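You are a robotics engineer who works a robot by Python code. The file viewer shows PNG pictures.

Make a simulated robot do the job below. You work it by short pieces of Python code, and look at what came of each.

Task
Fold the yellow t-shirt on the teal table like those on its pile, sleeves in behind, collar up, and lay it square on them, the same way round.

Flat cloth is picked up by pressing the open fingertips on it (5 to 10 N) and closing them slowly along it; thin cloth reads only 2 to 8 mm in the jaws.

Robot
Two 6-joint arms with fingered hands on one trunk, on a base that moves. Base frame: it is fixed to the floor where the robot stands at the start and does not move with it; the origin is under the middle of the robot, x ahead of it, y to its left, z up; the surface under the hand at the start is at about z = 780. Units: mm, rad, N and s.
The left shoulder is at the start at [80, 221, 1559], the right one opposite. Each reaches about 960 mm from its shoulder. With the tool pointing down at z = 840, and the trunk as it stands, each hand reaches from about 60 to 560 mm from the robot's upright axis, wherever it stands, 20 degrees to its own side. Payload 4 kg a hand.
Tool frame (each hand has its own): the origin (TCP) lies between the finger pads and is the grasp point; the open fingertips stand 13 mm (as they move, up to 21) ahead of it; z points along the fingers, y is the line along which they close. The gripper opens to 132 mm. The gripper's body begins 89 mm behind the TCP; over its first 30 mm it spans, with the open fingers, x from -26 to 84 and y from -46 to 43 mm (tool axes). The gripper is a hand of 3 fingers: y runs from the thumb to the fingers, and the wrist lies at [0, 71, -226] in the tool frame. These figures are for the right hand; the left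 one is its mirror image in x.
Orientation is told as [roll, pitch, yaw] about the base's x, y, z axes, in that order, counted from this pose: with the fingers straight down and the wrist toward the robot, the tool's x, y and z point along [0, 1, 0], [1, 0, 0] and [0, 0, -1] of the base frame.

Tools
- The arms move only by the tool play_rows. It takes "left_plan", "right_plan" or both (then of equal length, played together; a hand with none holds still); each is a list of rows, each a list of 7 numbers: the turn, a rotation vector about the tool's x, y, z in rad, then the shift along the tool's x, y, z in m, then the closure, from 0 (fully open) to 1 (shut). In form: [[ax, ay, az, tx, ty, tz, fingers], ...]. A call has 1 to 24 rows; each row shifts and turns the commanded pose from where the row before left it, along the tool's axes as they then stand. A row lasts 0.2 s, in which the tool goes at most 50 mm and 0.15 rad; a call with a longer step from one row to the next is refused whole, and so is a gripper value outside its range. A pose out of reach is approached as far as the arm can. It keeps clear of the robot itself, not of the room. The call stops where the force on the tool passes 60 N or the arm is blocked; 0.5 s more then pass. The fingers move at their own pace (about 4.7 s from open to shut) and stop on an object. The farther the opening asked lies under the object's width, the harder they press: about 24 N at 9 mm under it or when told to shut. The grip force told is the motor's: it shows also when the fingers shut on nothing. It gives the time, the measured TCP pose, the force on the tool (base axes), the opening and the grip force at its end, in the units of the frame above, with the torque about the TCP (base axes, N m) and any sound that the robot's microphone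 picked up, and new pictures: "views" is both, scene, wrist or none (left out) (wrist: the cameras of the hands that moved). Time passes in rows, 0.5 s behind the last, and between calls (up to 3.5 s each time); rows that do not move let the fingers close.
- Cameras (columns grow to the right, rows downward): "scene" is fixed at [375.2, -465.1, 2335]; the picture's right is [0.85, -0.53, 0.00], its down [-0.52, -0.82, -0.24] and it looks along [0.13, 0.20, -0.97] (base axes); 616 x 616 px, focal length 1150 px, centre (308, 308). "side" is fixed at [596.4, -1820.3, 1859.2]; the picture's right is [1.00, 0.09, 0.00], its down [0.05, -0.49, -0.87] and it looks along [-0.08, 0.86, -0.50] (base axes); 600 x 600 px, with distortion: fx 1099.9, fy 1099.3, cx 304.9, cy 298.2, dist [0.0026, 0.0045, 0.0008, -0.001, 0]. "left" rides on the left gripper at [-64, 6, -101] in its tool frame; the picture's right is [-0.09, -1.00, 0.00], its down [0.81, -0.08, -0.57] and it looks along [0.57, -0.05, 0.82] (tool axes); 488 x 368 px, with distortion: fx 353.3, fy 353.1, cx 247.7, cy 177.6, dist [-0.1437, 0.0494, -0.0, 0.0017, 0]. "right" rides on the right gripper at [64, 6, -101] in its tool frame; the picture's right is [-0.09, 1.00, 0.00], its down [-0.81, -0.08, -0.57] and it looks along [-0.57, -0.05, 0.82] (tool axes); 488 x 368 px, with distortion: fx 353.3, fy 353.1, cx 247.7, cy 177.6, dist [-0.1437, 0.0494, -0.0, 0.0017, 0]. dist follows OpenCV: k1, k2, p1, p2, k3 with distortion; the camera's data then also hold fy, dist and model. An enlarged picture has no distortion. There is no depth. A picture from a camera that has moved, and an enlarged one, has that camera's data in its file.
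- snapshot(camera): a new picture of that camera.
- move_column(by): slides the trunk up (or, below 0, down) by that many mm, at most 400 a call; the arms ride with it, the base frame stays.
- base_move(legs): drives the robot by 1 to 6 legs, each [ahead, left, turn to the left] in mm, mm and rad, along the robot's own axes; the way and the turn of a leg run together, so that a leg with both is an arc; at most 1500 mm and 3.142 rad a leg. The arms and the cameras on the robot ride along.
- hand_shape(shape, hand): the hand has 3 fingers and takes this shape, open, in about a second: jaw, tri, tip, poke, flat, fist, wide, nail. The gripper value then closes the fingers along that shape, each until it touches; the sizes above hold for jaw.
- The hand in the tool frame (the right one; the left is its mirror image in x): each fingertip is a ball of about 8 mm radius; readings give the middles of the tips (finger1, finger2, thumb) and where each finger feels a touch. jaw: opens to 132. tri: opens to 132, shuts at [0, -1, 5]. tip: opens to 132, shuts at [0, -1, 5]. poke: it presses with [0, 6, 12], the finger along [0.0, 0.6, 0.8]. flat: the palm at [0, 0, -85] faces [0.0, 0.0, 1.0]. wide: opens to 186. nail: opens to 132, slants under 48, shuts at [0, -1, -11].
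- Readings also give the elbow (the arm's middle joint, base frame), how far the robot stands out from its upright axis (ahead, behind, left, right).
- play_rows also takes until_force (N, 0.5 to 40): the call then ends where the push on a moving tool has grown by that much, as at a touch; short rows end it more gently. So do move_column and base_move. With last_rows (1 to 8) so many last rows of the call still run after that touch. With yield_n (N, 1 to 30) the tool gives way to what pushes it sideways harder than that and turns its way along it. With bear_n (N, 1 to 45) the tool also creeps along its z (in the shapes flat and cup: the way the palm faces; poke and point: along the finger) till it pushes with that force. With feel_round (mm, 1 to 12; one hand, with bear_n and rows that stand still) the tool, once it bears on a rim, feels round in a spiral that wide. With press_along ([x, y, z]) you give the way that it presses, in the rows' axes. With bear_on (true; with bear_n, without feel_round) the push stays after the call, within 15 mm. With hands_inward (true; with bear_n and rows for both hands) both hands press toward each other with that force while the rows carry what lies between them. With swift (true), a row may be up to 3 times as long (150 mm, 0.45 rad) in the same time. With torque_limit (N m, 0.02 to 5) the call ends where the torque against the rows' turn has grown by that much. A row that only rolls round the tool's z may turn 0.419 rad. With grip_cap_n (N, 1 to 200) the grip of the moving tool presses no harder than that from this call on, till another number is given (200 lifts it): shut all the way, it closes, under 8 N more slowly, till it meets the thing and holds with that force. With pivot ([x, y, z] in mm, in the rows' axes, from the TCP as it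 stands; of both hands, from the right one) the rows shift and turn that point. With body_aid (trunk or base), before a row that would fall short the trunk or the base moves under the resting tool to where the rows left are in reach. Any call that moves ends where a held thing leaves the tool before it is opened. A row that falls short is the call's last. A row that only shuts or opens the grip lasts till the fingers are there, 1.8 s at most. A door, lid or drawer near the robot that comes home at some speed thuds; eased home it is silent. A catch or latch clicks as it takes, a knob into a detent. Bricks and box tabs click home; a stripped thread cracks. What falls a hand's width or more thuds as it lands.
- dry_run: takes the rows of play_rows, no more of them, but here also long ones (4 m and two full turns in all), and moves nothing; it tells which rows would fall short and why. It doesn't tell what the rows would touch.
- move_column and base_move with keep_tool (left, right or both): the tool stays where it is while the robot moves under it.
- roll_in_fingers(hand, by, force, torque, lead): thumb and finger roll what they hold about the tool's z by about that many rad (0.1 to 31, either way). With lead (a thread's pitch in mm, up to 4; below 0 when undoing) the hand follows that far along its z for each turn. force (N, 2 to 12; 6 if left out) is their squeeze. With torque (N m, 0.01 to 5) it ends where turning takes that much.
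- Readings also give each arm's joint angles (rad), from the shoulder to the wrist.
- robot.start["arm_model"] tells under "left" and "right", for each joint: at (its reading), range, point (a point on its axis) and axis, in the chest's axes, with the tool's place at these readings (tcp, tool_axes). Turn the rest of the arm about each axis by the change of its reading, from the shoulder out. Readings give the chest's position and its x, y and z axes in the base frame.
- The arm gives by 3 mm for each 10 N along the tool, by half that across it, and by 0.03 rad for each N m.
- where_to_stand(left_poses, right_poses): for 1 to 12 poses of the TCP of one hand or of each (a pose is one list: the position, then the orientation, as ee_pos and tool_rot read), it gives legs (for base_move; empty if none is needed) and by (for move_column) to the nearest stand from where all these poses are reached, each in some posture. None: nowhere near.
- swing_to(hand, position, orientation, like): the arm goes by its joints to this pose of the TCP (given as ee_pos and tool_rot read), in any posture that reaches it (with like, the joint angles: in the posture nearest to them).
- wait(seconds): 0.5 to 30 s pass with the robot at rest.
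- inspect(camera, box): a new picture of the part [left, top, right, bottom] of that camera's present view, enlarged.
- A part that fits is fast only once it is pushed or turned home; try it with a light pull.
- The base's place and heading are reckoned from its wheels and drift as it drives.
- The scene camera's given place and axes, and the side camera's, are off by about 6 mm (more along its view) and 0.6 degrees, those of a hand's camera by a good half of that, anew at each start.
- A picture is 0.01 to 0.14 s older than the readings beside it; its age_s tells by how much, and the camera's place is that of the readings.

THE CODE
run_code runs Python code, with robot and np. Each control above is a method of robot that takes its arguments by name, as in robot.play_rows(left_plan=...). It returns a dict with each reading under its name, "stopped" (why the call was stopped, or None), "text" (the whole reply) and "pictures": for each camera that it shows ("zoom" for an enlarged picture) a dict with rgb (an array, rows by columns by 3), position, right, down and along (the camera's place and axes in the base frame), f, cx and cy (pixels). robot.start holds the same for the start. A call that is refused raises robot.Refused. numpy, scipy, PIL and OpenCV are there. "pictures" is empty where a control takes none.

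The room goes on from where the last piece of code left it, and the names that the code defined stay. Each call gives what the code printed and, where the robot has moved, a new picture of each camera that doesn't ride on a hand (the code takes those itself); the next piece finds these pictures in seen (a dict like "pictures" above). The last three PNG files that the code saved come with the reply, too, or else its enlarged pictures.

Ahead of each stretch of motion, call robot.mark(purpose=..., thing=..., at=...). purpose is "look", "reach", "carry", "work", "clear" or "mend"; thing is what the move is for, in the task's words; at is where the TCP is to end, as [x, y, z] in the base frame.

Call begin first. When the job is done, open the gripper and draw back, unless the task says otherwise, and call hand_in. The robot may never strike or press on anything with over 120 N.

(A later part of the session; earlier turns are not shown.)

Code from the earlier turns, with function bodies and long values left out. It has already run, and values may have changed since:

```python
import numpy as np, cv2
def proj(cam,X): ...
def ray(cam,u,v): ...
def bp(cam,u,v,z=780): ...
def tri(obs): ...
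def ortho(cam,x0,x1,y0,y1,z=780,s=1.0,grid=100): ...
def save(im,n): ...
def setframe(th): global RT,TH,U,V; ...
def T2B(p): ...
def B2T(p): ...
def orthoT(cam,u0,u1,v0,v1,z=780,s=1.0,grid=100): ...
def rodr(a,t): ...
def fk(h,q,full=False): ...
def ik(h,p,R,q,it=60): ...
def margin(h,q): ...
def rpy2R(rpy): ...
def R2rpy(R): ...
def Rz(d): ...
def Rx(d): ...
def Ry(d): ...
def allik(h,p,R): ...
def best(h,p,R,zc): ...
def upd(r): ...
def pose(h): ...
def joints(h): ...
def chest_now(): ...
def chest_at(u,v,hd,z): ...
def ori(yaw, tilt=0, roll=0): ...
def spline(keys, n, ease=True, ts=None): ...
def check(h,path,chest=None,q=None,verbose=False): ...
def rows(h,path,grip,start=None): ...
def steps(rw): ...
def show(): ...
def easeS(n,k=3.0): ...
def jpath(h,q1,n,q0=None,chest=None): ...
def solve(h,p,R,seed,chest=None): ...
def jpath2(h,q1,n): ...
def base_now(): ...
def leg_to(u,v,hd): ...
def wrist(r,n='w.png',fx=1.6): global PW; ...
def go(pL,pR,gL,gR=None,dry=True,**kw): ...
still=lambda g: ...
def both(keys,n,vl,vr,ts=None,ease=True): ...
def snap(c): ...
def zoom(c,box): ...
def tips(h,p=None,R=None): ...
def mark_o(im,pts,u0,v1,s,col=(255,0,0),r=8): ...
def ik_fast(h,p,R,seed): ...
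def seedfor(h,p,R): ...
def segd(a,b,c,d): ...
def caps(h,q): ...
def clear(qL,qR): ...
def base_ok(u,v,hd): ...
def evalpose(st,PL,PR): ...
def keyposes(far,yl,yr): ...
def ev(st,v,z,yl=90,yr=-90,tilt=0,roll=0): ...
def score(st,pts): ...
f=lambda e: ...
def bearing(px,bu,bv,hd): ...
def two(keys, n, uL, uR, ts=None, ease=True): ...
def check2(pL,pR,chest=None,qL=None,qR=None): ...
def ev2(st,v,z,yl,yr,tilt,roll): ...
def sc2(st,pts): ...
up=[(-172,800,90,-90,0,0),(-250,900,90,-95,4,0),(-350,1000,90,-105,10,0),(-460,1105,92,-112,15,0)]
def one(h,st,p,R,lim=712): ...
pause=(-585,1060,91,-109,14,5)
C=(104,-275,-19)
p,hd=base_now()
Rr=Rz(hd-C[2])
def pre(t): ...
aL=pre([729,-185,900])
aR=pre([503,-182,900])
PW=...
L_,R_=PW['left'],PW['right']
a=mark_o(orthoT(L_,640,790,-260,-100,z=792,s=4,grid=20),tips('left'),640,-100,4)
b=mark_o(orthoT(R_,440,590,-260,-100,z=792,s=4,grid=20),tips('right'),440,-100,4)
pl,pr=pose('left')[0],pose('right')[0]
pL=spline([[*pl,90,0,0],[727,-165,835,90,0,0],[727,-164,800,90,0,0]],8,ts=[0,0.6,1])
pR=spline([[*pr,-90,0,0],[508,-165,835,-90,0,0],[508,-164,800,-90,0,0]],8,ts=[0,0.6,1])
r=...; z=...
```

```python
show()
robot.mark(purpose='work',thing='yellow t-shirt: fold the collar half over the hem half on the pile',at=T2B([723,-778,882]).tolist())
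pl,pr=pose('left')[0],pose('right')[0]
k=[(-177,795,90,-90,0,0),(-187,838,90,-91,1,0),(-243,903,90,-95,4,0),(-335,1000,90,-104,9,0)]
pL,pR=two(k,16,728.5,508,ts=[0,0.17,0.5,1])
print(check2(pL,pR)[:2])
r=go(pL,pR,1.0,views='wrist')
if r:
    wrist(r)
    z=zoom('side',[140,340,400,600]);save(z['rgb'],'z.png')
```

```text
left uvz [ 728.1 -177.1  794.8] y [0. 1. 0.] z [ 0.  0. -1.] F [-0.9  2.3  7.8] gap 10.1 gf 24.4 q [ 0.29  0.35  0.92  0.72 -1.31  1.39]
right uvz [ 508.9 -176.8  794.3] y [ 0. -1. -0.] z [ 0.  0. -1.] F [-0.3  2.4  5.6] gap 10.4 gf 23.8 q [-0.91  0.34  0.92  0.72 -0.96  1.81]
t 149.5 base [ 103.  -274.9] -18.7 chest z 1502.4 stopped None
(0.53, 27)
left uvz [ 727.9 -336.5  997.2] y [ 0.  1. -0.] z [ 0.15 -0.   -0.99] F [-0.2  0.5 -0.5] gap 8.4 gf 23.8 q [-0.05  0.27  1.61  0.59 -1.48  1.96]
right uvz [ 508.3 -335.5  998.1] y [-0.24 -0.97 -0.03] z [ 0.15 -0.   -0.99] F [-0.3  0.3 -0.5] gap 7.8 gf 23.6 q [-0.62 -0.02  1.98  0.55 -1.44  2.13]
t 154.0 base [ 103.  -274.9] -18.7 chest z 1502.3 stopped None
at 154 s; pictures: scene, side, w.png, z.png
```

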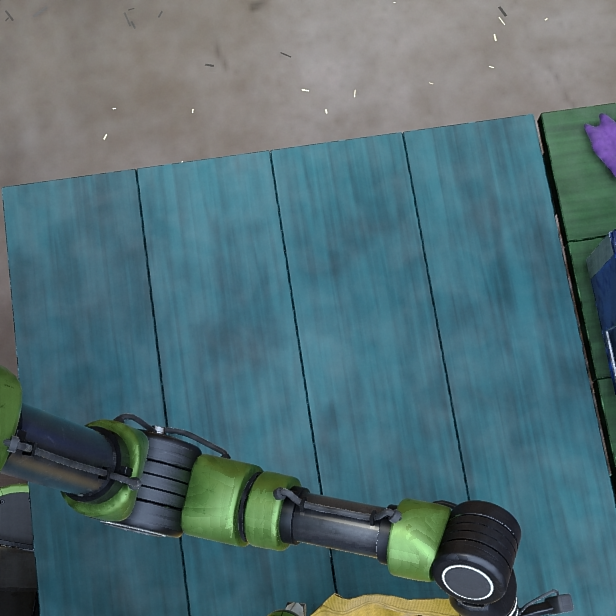

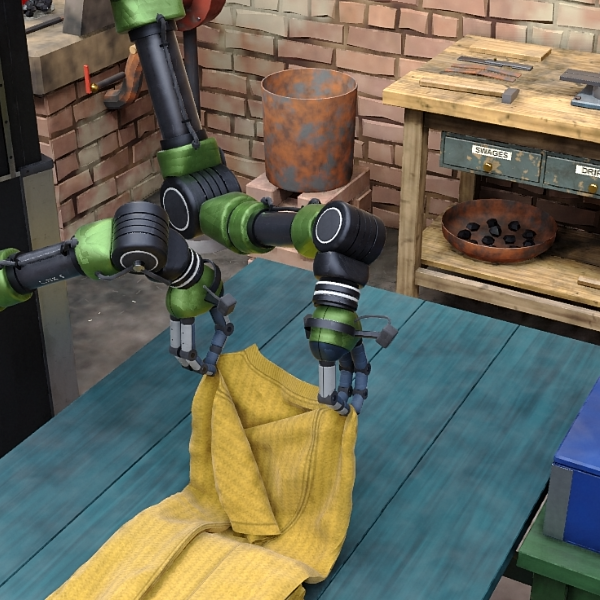

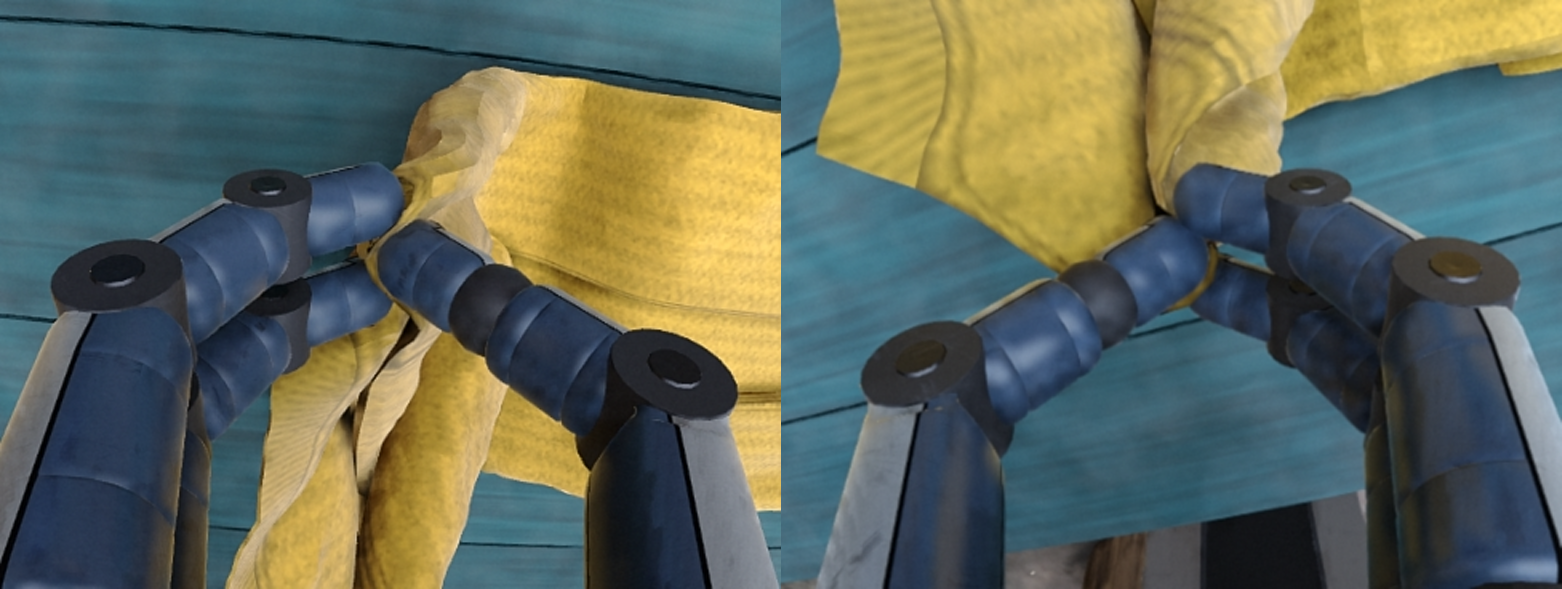

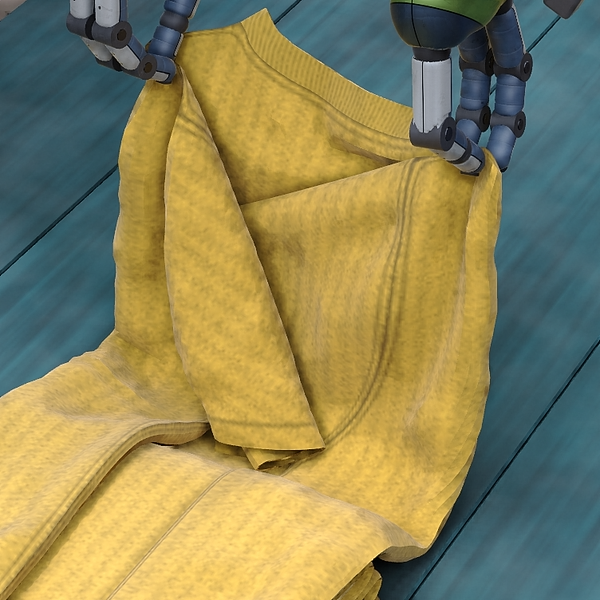

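```python
k=[(-336,998,90,-104,9,0),(-440,1098,92,-111,14,0),(-515,1116,92,-112,15,2),(-583,1066,91,-109,14,5)]
pL=spline([[728.5-3*i/3,x[0],x[1],x[2],x[4],x[5]] for i,x in enumerate(k)],18,ts=[0,0.47,0.73,1])
pR=spline([[508-3*i/3,x[0],x[1],x[3],x[4],x[5]] for i,x in enumerate(k)],18,ts=[0,0.47,0.73,1])
m,cl,qa,qb=check2(pL,pR);print(m,cl)
Bst=(104,-474,-46)
for fr in [0.25,0.5,0.75,1]:
    ch=chest_at(103+fr*(Bst[0]-103),-275+fr*(Bst[1]+275),-18.7+fr*(Bst[2]+18.7),1502);m2,cl2,qa,qb=check2(pL[-1:],pR[-1:],ch,qa,qb);print(fr,m2,cl2)
r=go(pL,pR,1.0,views='wrist')
if r:
    wrist(r)
    z=zoom('side',[60,330,330,600]);save(z['rgb'],'z.png')
```

```text
0.15 42
0.25 0.26 89
0.5 0.35 77
0.75 0.42 54
1 0.34 25
left uvz [ 725.7 -582.5 1065.7] y [-0.02  1.    0.08] z [ 0.24  0.08 -0.97] F [-0.3  0.5  0.6] gap 8.4 gf 24.2 q [-0.48  0.68  1.17  0.27 -1.25  2.29]
right uvz [ 504.2 -583.1 1065.5] y [-0.32 -0.93 -0.16] z [ 0.24  0.08 -0.97] F [ 0.5  0.4 -0.2] gap 7.8 gf 24.1 q [ 0.13  0.    2.12  0.92 -1.86  1.78]
t 159.3 base [ 103.  -274.9] -18.7 chest z 1502.3 stopped None
at 159 s; pictures: scene, side, w.png, z.png
```

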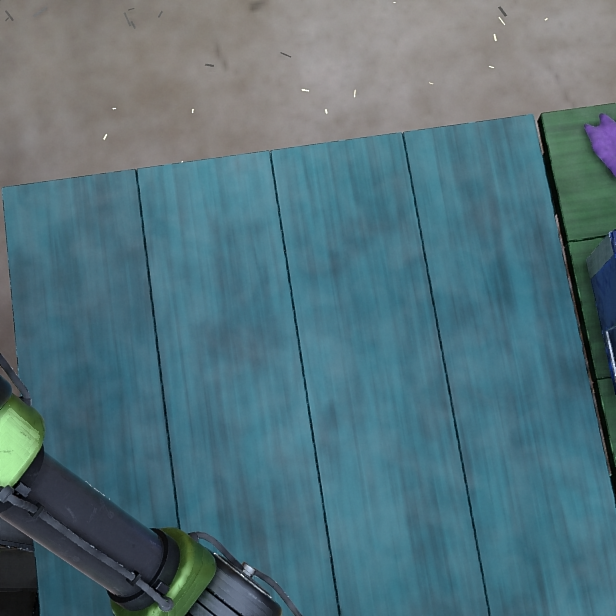

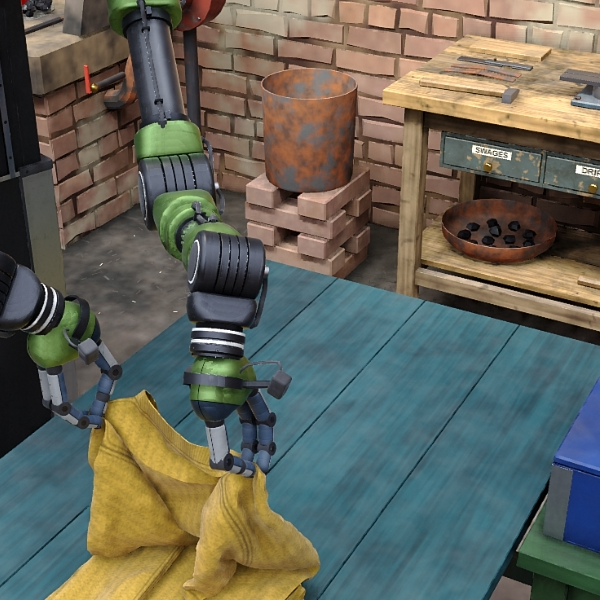

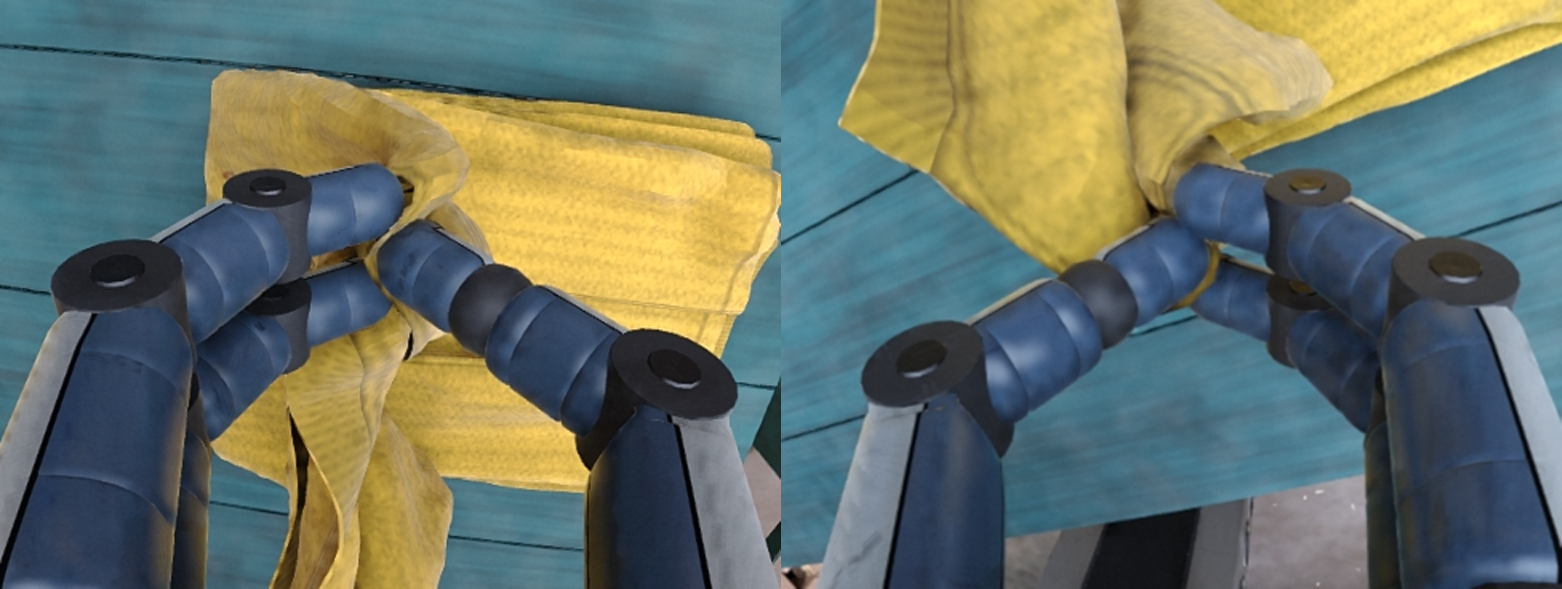

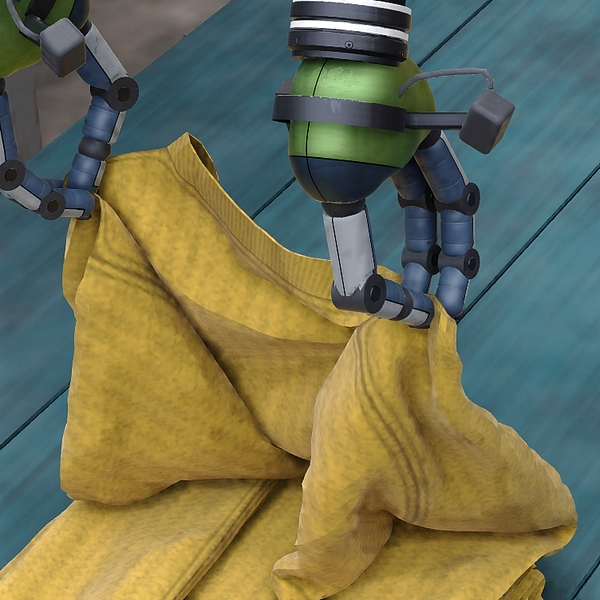

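```python
L_,R_=PW['left'],PW['right']
def T(obs):
    X,e=tri(obs);return np.round(B2T(X)),e
print('near bulge',T([(z,63,488),(R_,(1330-781)/1.6,88/1.6)]),T([(z,63,488),(L_,452/1.6,495/1.6)]))
print('far fold corner',T([(z,577,525),(L_,218/1.6,73/1.6)]))
save(orthoT(L_,400,820,-860,-420,z=845,s=2.2,grid=20),'o1.png')
ZL=zoom('left',[100,150,390,368]);save(cv2.resize(ZL['rgb'],None,fx=2,fy=2,interpolation=cv2.INTER_CUBIC),'z2.png')
ZR=zoom('right',[100,0,390,218]);save(cv2.resize(ZR['rgb'],None,fx=2,fy=2,interpolation=cv2.INTER_CUBIC),'z3.png')
```

```text
near bulge (array([ 507., -630.,  874.]), [array([-3.4,  0.2]), array([-2.2, -1.4])]) (array([ 510., -633.,  882.]), [array([-4.1, -5.3]), array([ 0.6, -3.8])])
far fold corner (array([ 752., -448.,  805.]), [array([ 1.1, -0.2]), array([0.3, 0.5])])
at 159 s; pictures: o1.png, z2.png, z3.png
```

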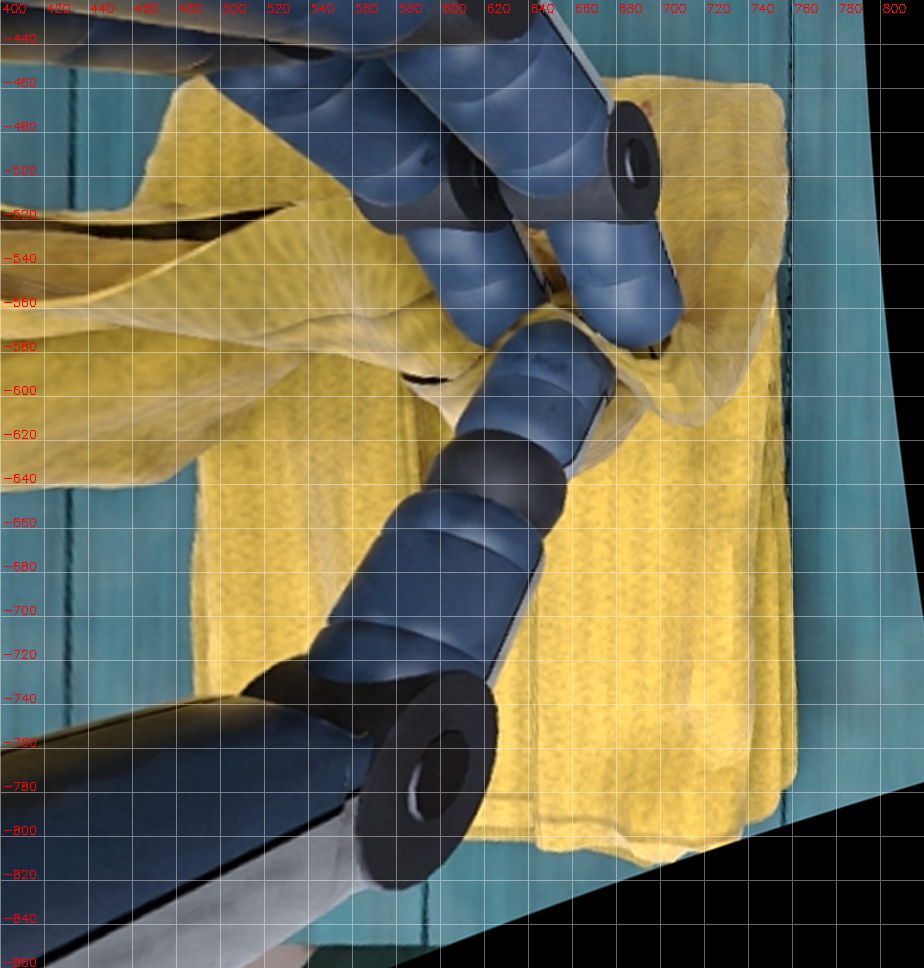

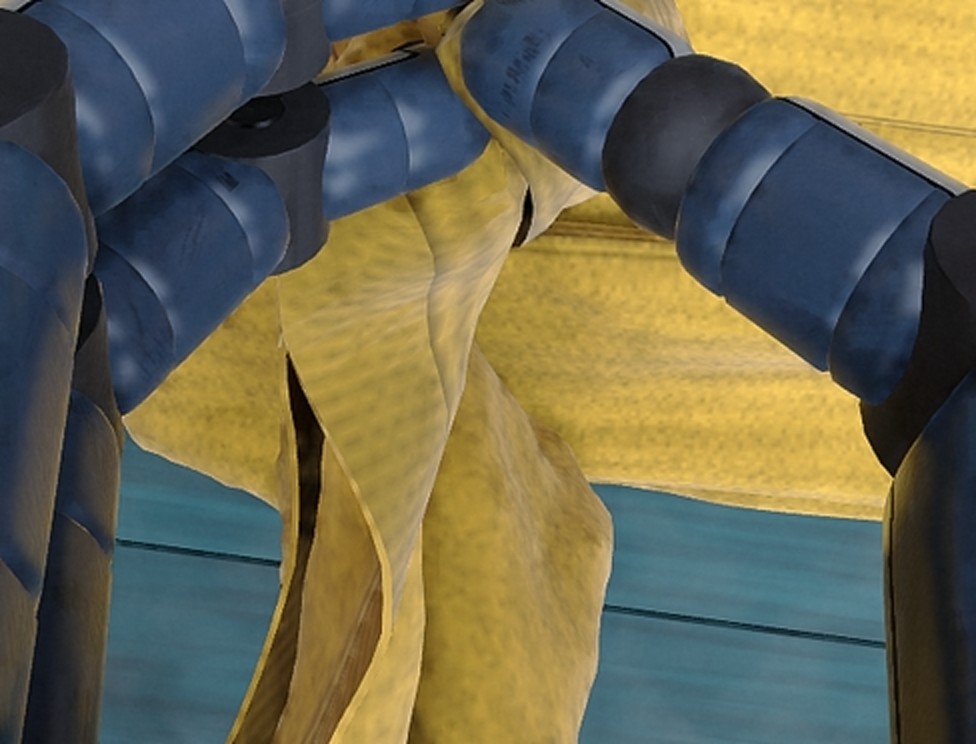

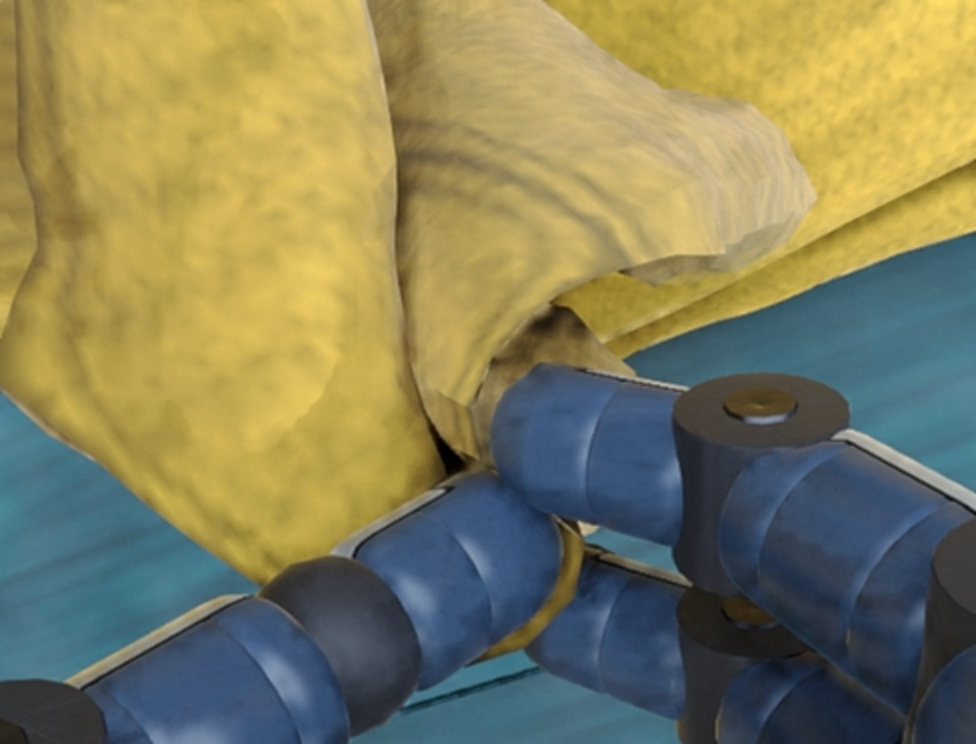

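```python
r=upd(robot.base_move(legs=[leg_to(104,-476,-46)],keep_tool='both'));show()
if not r['stopped']:
    pl,pr=pose('left')[0],pose('right')[0]
    pL=spline([[*pl,91,14,5],[723,-668,1020,92,13,13],[722,-742,940,95,13,25]],16)
    pR=spline([[*pr,-109,14,5],[502,-668,1020,-105,13,13],[501,-742,940,-101,13,25]],16)
    print(check2(pL,pR)[:2])
    r=go(pL,pR,1.0,views='wrist')
    if r:
        wrist(r)
        z=zoom('side',[60,330,330,600]);save(z['rgb'],'z.png')
```

```text
left uvz [ 727.8 -574.3 1065.7] y [-0.01  1.    0.08] z [ 0.24  0.08 -0.97] F [-0.5  0.9  0.5] gap 8.4 gf 24.5 q [ 0.4   0.1   2.06  0.48 -1.68  2.06]
right uvz [ 507.2 -574.9 1065.9] y [-0.32 -0.93 -0.16] z [ 0.24  0.09 -0.97] F [ 0.7 -0.2 -1.1] gap 7.8 gf 23.9 q [-0.85  0.18  1.89  0.7  -1.51  2.06]
t 164.1 base [ 107.4 -472.1] -45.68 chest z 1502.3 stopped None
(0.31, 30)
left uvz [ 720.4 -744.   940. ] y [-0.08  0.91  0.4 ] z [ 0.23  0.41 -0.88] F [-0.2  1.5  2.4] gap 8.1 gf 24.4 q [-0.06  0.39  1.29  0.   -1.31  2.38]
right uvz [ 499.6 -744.   939.6] y [-0.18 -0.87 -0.45] z [ 0.22  0.41 -0.88] F [ 2.   0.9 -2. ] gap 7.6 gf 23.7 q [-0.34  0.28  1.28  1.17 -1.7   1.37]
t 168.7 base [ 107.4 -472.1] -45.68 chest z 1502.3 stopped None
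at 169 s; pictures: scene, side, w.png, z.png
```

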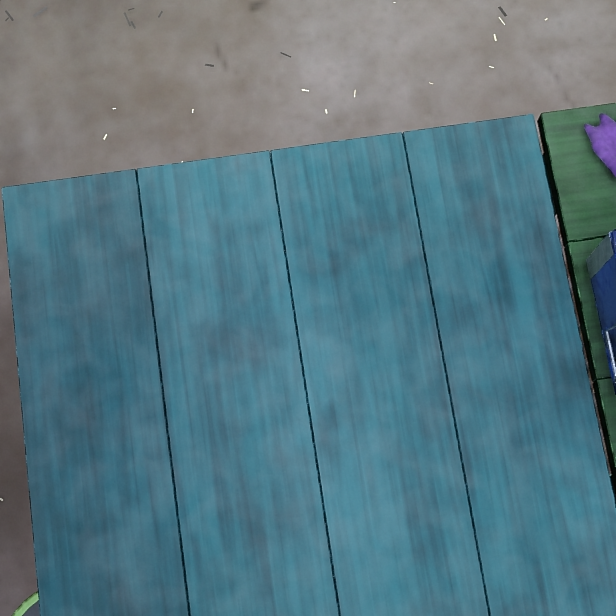

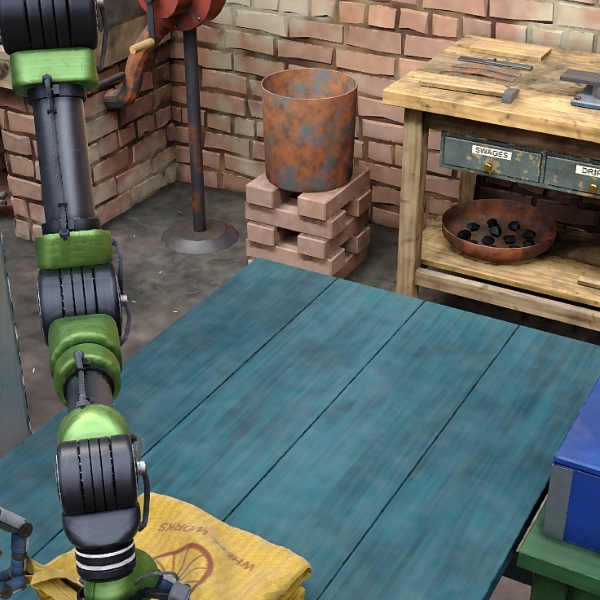

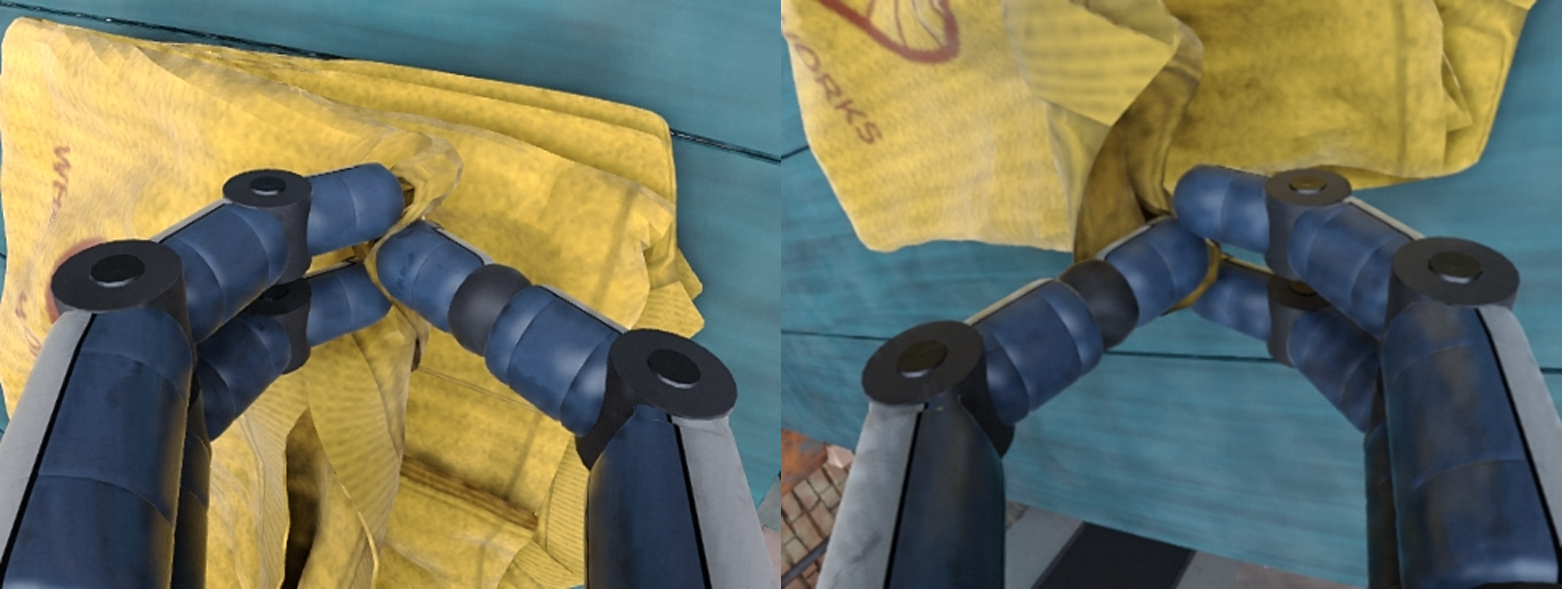

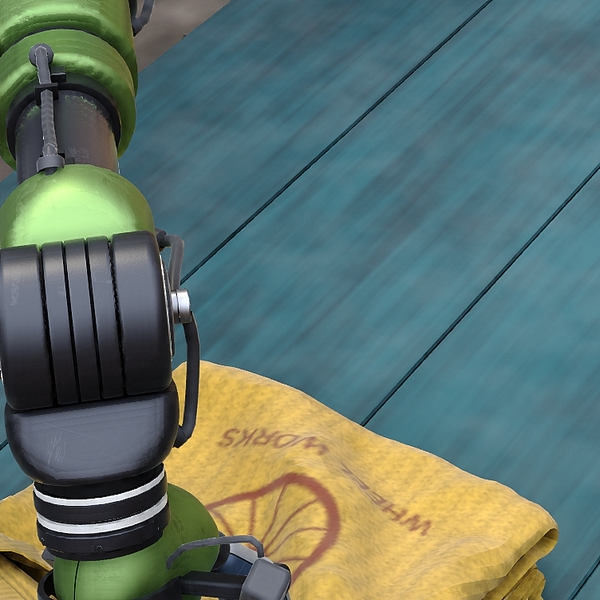

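```python
show()
L_,R_=PW['left'],PW['right']
print('far fold corner',T([(z,556,527),(L_,10/1.6,24/1.6)]))
print('text S',T([(z,220,442),(R_,(880-781)/1.6,140/1.6)]),'text W',T([(z,432,525),(L_,62/1.6,145/1.6)]))
for zz in (845,860): print(zz,'near fold corner',np.round(B2T(bp(R_,(870-781)/1.6,248/1.6,zz))),np.round(B2T(bp(R_,(800-781)/1.6,120/1.6,zz))),np.round(B2T(bp(R_,(1050-781)/1.6,250/1.6,zz))))
save(np.hstack([orthoT(R_,420,660,-860,-420,z=852,s=2,grid=20),orthoT(L_,480,800,-860,-420,z=852,s=2,grid=20)]),'o1.png')
z2=zoom('side',[220,500,320,600]);save(z2['rgb'],'z.png')
```

```text
left uvz [ 720.4 -744.   940. ] y [-0.08  0.91  0.4 ] z [ 0.23  0.41 -0.88] F [-0.2  1.5  2.4] gap 8.1 gf 24.4 q [-0.06  0.39  1.29  0.   -1.31  2.38]
right uvz [ 499.6 -744.   939.6] y [-0.18 -0.87 -0.45] z [ 0.22  0.41 -0.88] F [ 2.   0.9 -2. ] gap 7.6 gf 23.7 q [-0.34  0.28  1.28  1.17 -1.7   1.37]
t 168.7 base [ 107.4 -472.1] -45.68 chest z 1502.3 stopped None
far fold corner (array([ 754., -486.,  846.]), [array([ -3.5, -12.2]), array([ 8.1, -4.3])])
text S (array([ 549., -531.,  854.]), [array([-0.4, -4.7]), array([ 2.4, -2.4])]) text W (array([ 699., -533.,  856.]), [array([-1.8, -5. ]), array([ 3.2, -2.4])])
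845 near fold corner [ 488. -451.  845.] [ 577. -438.  845.] [ 472. -610.  845.]
860 near fold corner [ 492. -480.  860.] [ 574. -467.  860.] [ 478. -626.  860.]
at 169 s; pictures: o1.png, z.png
```

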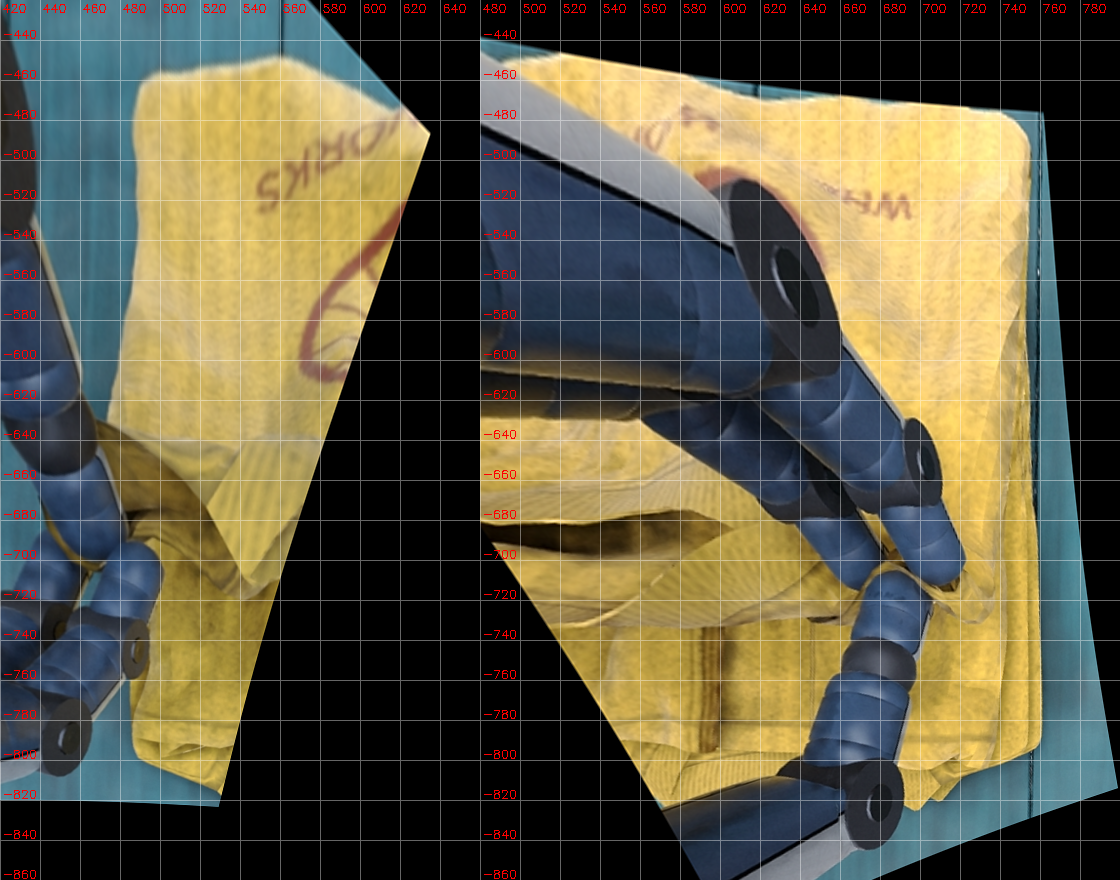

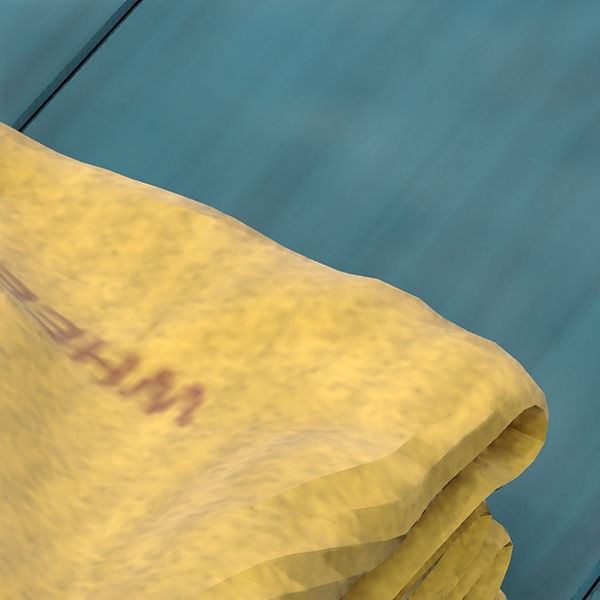

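```python
pl,pr=pose('left')[0],pose('right')[0]
pL=spline([[*pl,95,13,25],[722,-765,912,96,14,28],[722,-778,884,97,15,30]],8)
pR=spline([[*pr,-101,13,25],[501,-770,912,-102,14,28],[502,-786,884,-103,16,30]],8)
print(check2(pL,pR)[:2])
r=go(pL,pR,1.0,views='wrist')
if r:
    wrist(r)
    z=zoom('side',[100,420,330,600]);save(z['rgb'],'z.png')
    save(np.hstack([orthoT(PW['right'],420,660,-860,-420,z=858,s=2,grid=20),orthoT(PW['left'],480,800,-860,-420,z=858,s=2,grid=20)]),'o1.png')
```

```text
(0.31, 84)
left uvz [ 722.1 -778.5  883.6] y [-0.11  0.88  0.47] z [ 0.26  0.48 -0.84] F [-0.6  0.9  2.7] gap 8.1 gf 23.8 q [-0.13  0.55  0.86 -0.12 -1.08  2.49]
right uvz [ 502.2 -786.1  884.5] y [-0.22 -0.81 -0.54] z [ 0.28  0.48 -0.83] F [ 2.3  0.7 -2.1] gap 5.0 gf 24.8 q [-0.23  0.39  0.88  1.23 -1.66  1.1 ]
t 170.8 base [ 107.4 -472.1] -45.68 chest z 1502.3 stopped None
at 171 s; pictures: scene, side, w.png, z.png, o1.png
```

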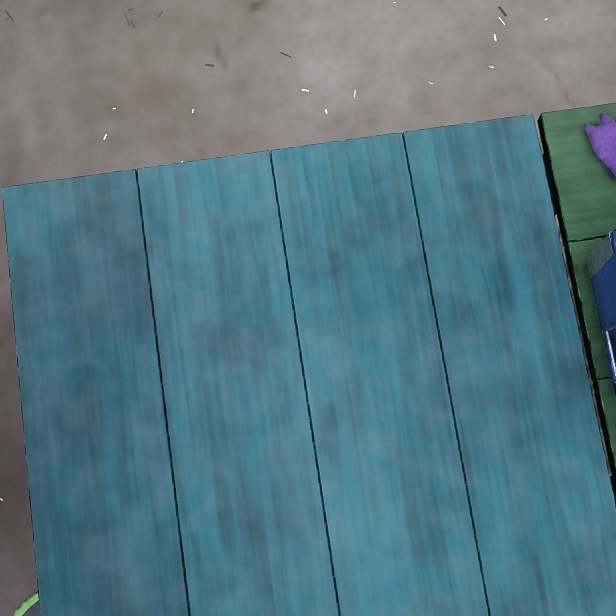

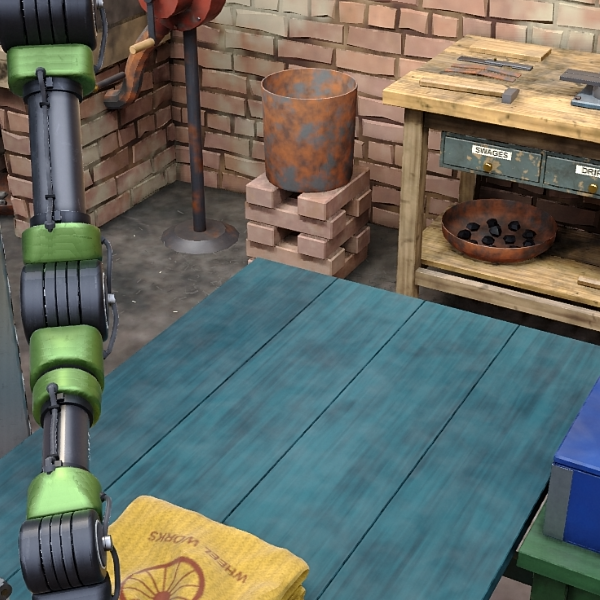

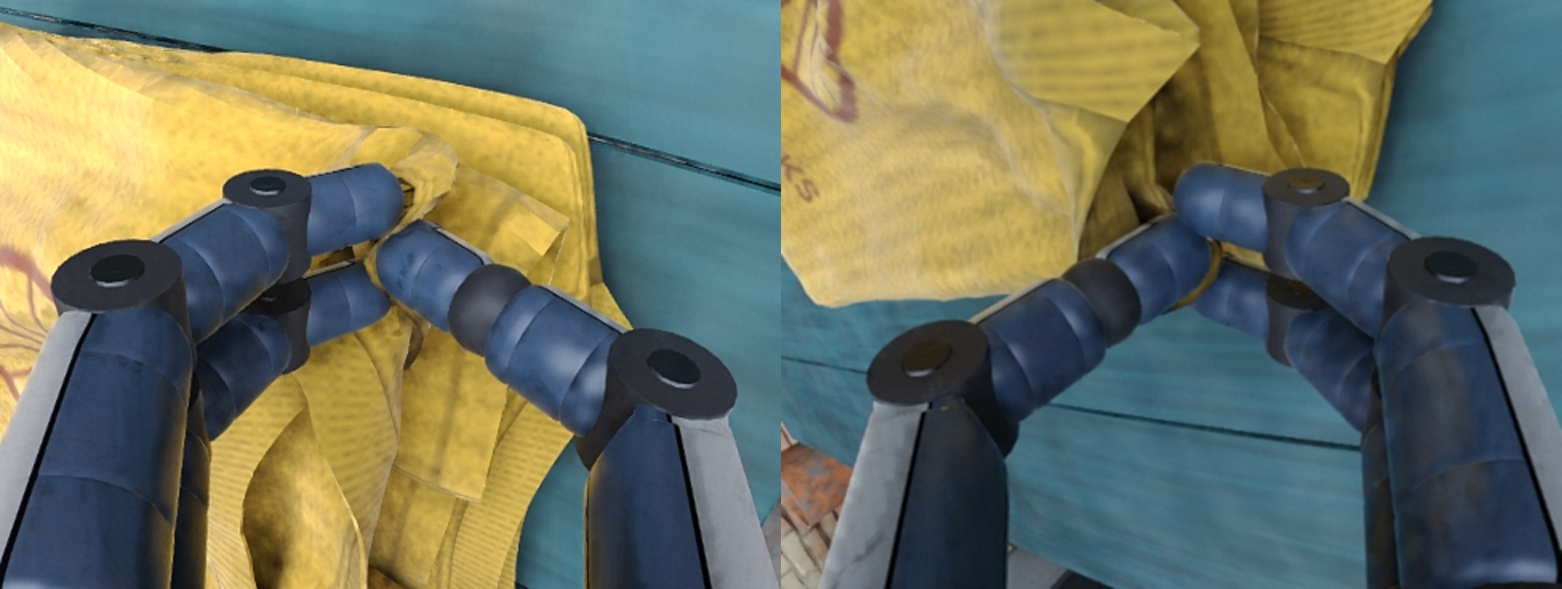

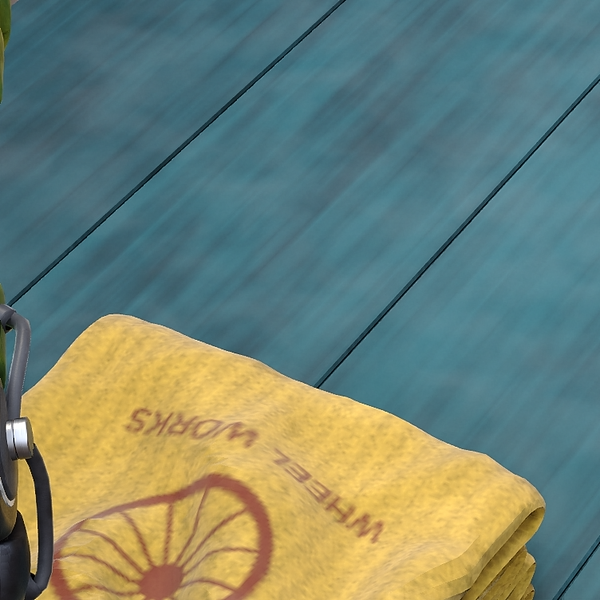

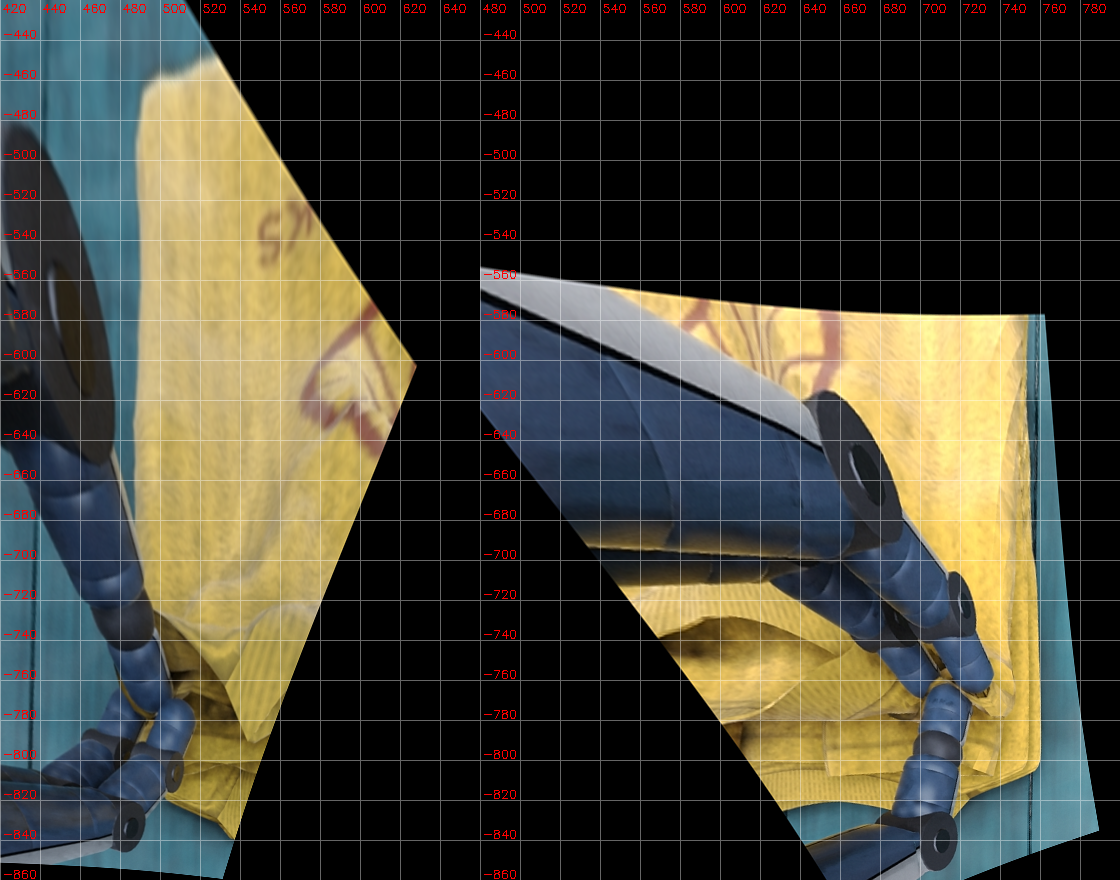

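```python
pl,pr=pose('left')[0],pose('right')[0]
ts=[0,0.17,0.5,0.8,1]
pL=spline([[*pl,97,15,30],[722,-788,883,97,15,29],[722,-802,886,97,15,26],[722,-832,898,97,15,18],[722,-845,925,97,12,10]],18,ts=ts,ease=False)
pR=spline([[*pr,-103,16,30],[502,-796,883,-103,16,29],[502,-810,886,-103,16,26],[502,-838,898,-103,16,18],[502,-850,925,-103,12,10]],18,ts=ts,ease=False)
print(check2(pL,pR)[:2])
robot.mark(purpose='clear',thing='yellow t-shirt: let go of the shoulders',at=T2B([722,-845,925]).tolist())
r=go(pL,pR,np.r_[1,1,1,np.linspace(0.92,0.72,6),[0.72]*9],views='wrist')
if r:
    wrist(r)
    z=zoom('side',[40,420,320,600]);save(z['rgb'],'z.png')
    save(np.hstack([orthoT(PW['right'],420,660,-880,-440,z=858,s=2,grid=20),orthoT(PW['left'],460,800,-880,-440,z=858,s=2,grid=20)]),'o1.png')
```

```text
(0.3, 86)
left uvz [ 722.4 -845.4  925.5] y [-0.13  0.98  0.15] z [ 0.21  0.18 -0.96] F [-0.1  1.4  1.2] gap 35.8 gf 0.1 q [-0.11  0.51  1.06  0.13 -1.    2.47]
right uvz [ 501.7 -850.3  924.7] y [-0.22 -0.95 -0.22] z [ 0.21  0.18 -0.96] F [ 1.   0.7 -1.2] gap 35.3 gf 0.1 q [-0.24  0.36  1.21  0.93 -1.71  1.26]
t 175.2 base [ 107.4 -472.1] -45.68 chest z 1502.3 stopped None
at 175 s; pictures: scene, side, w.png, z.png, o1.png
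```

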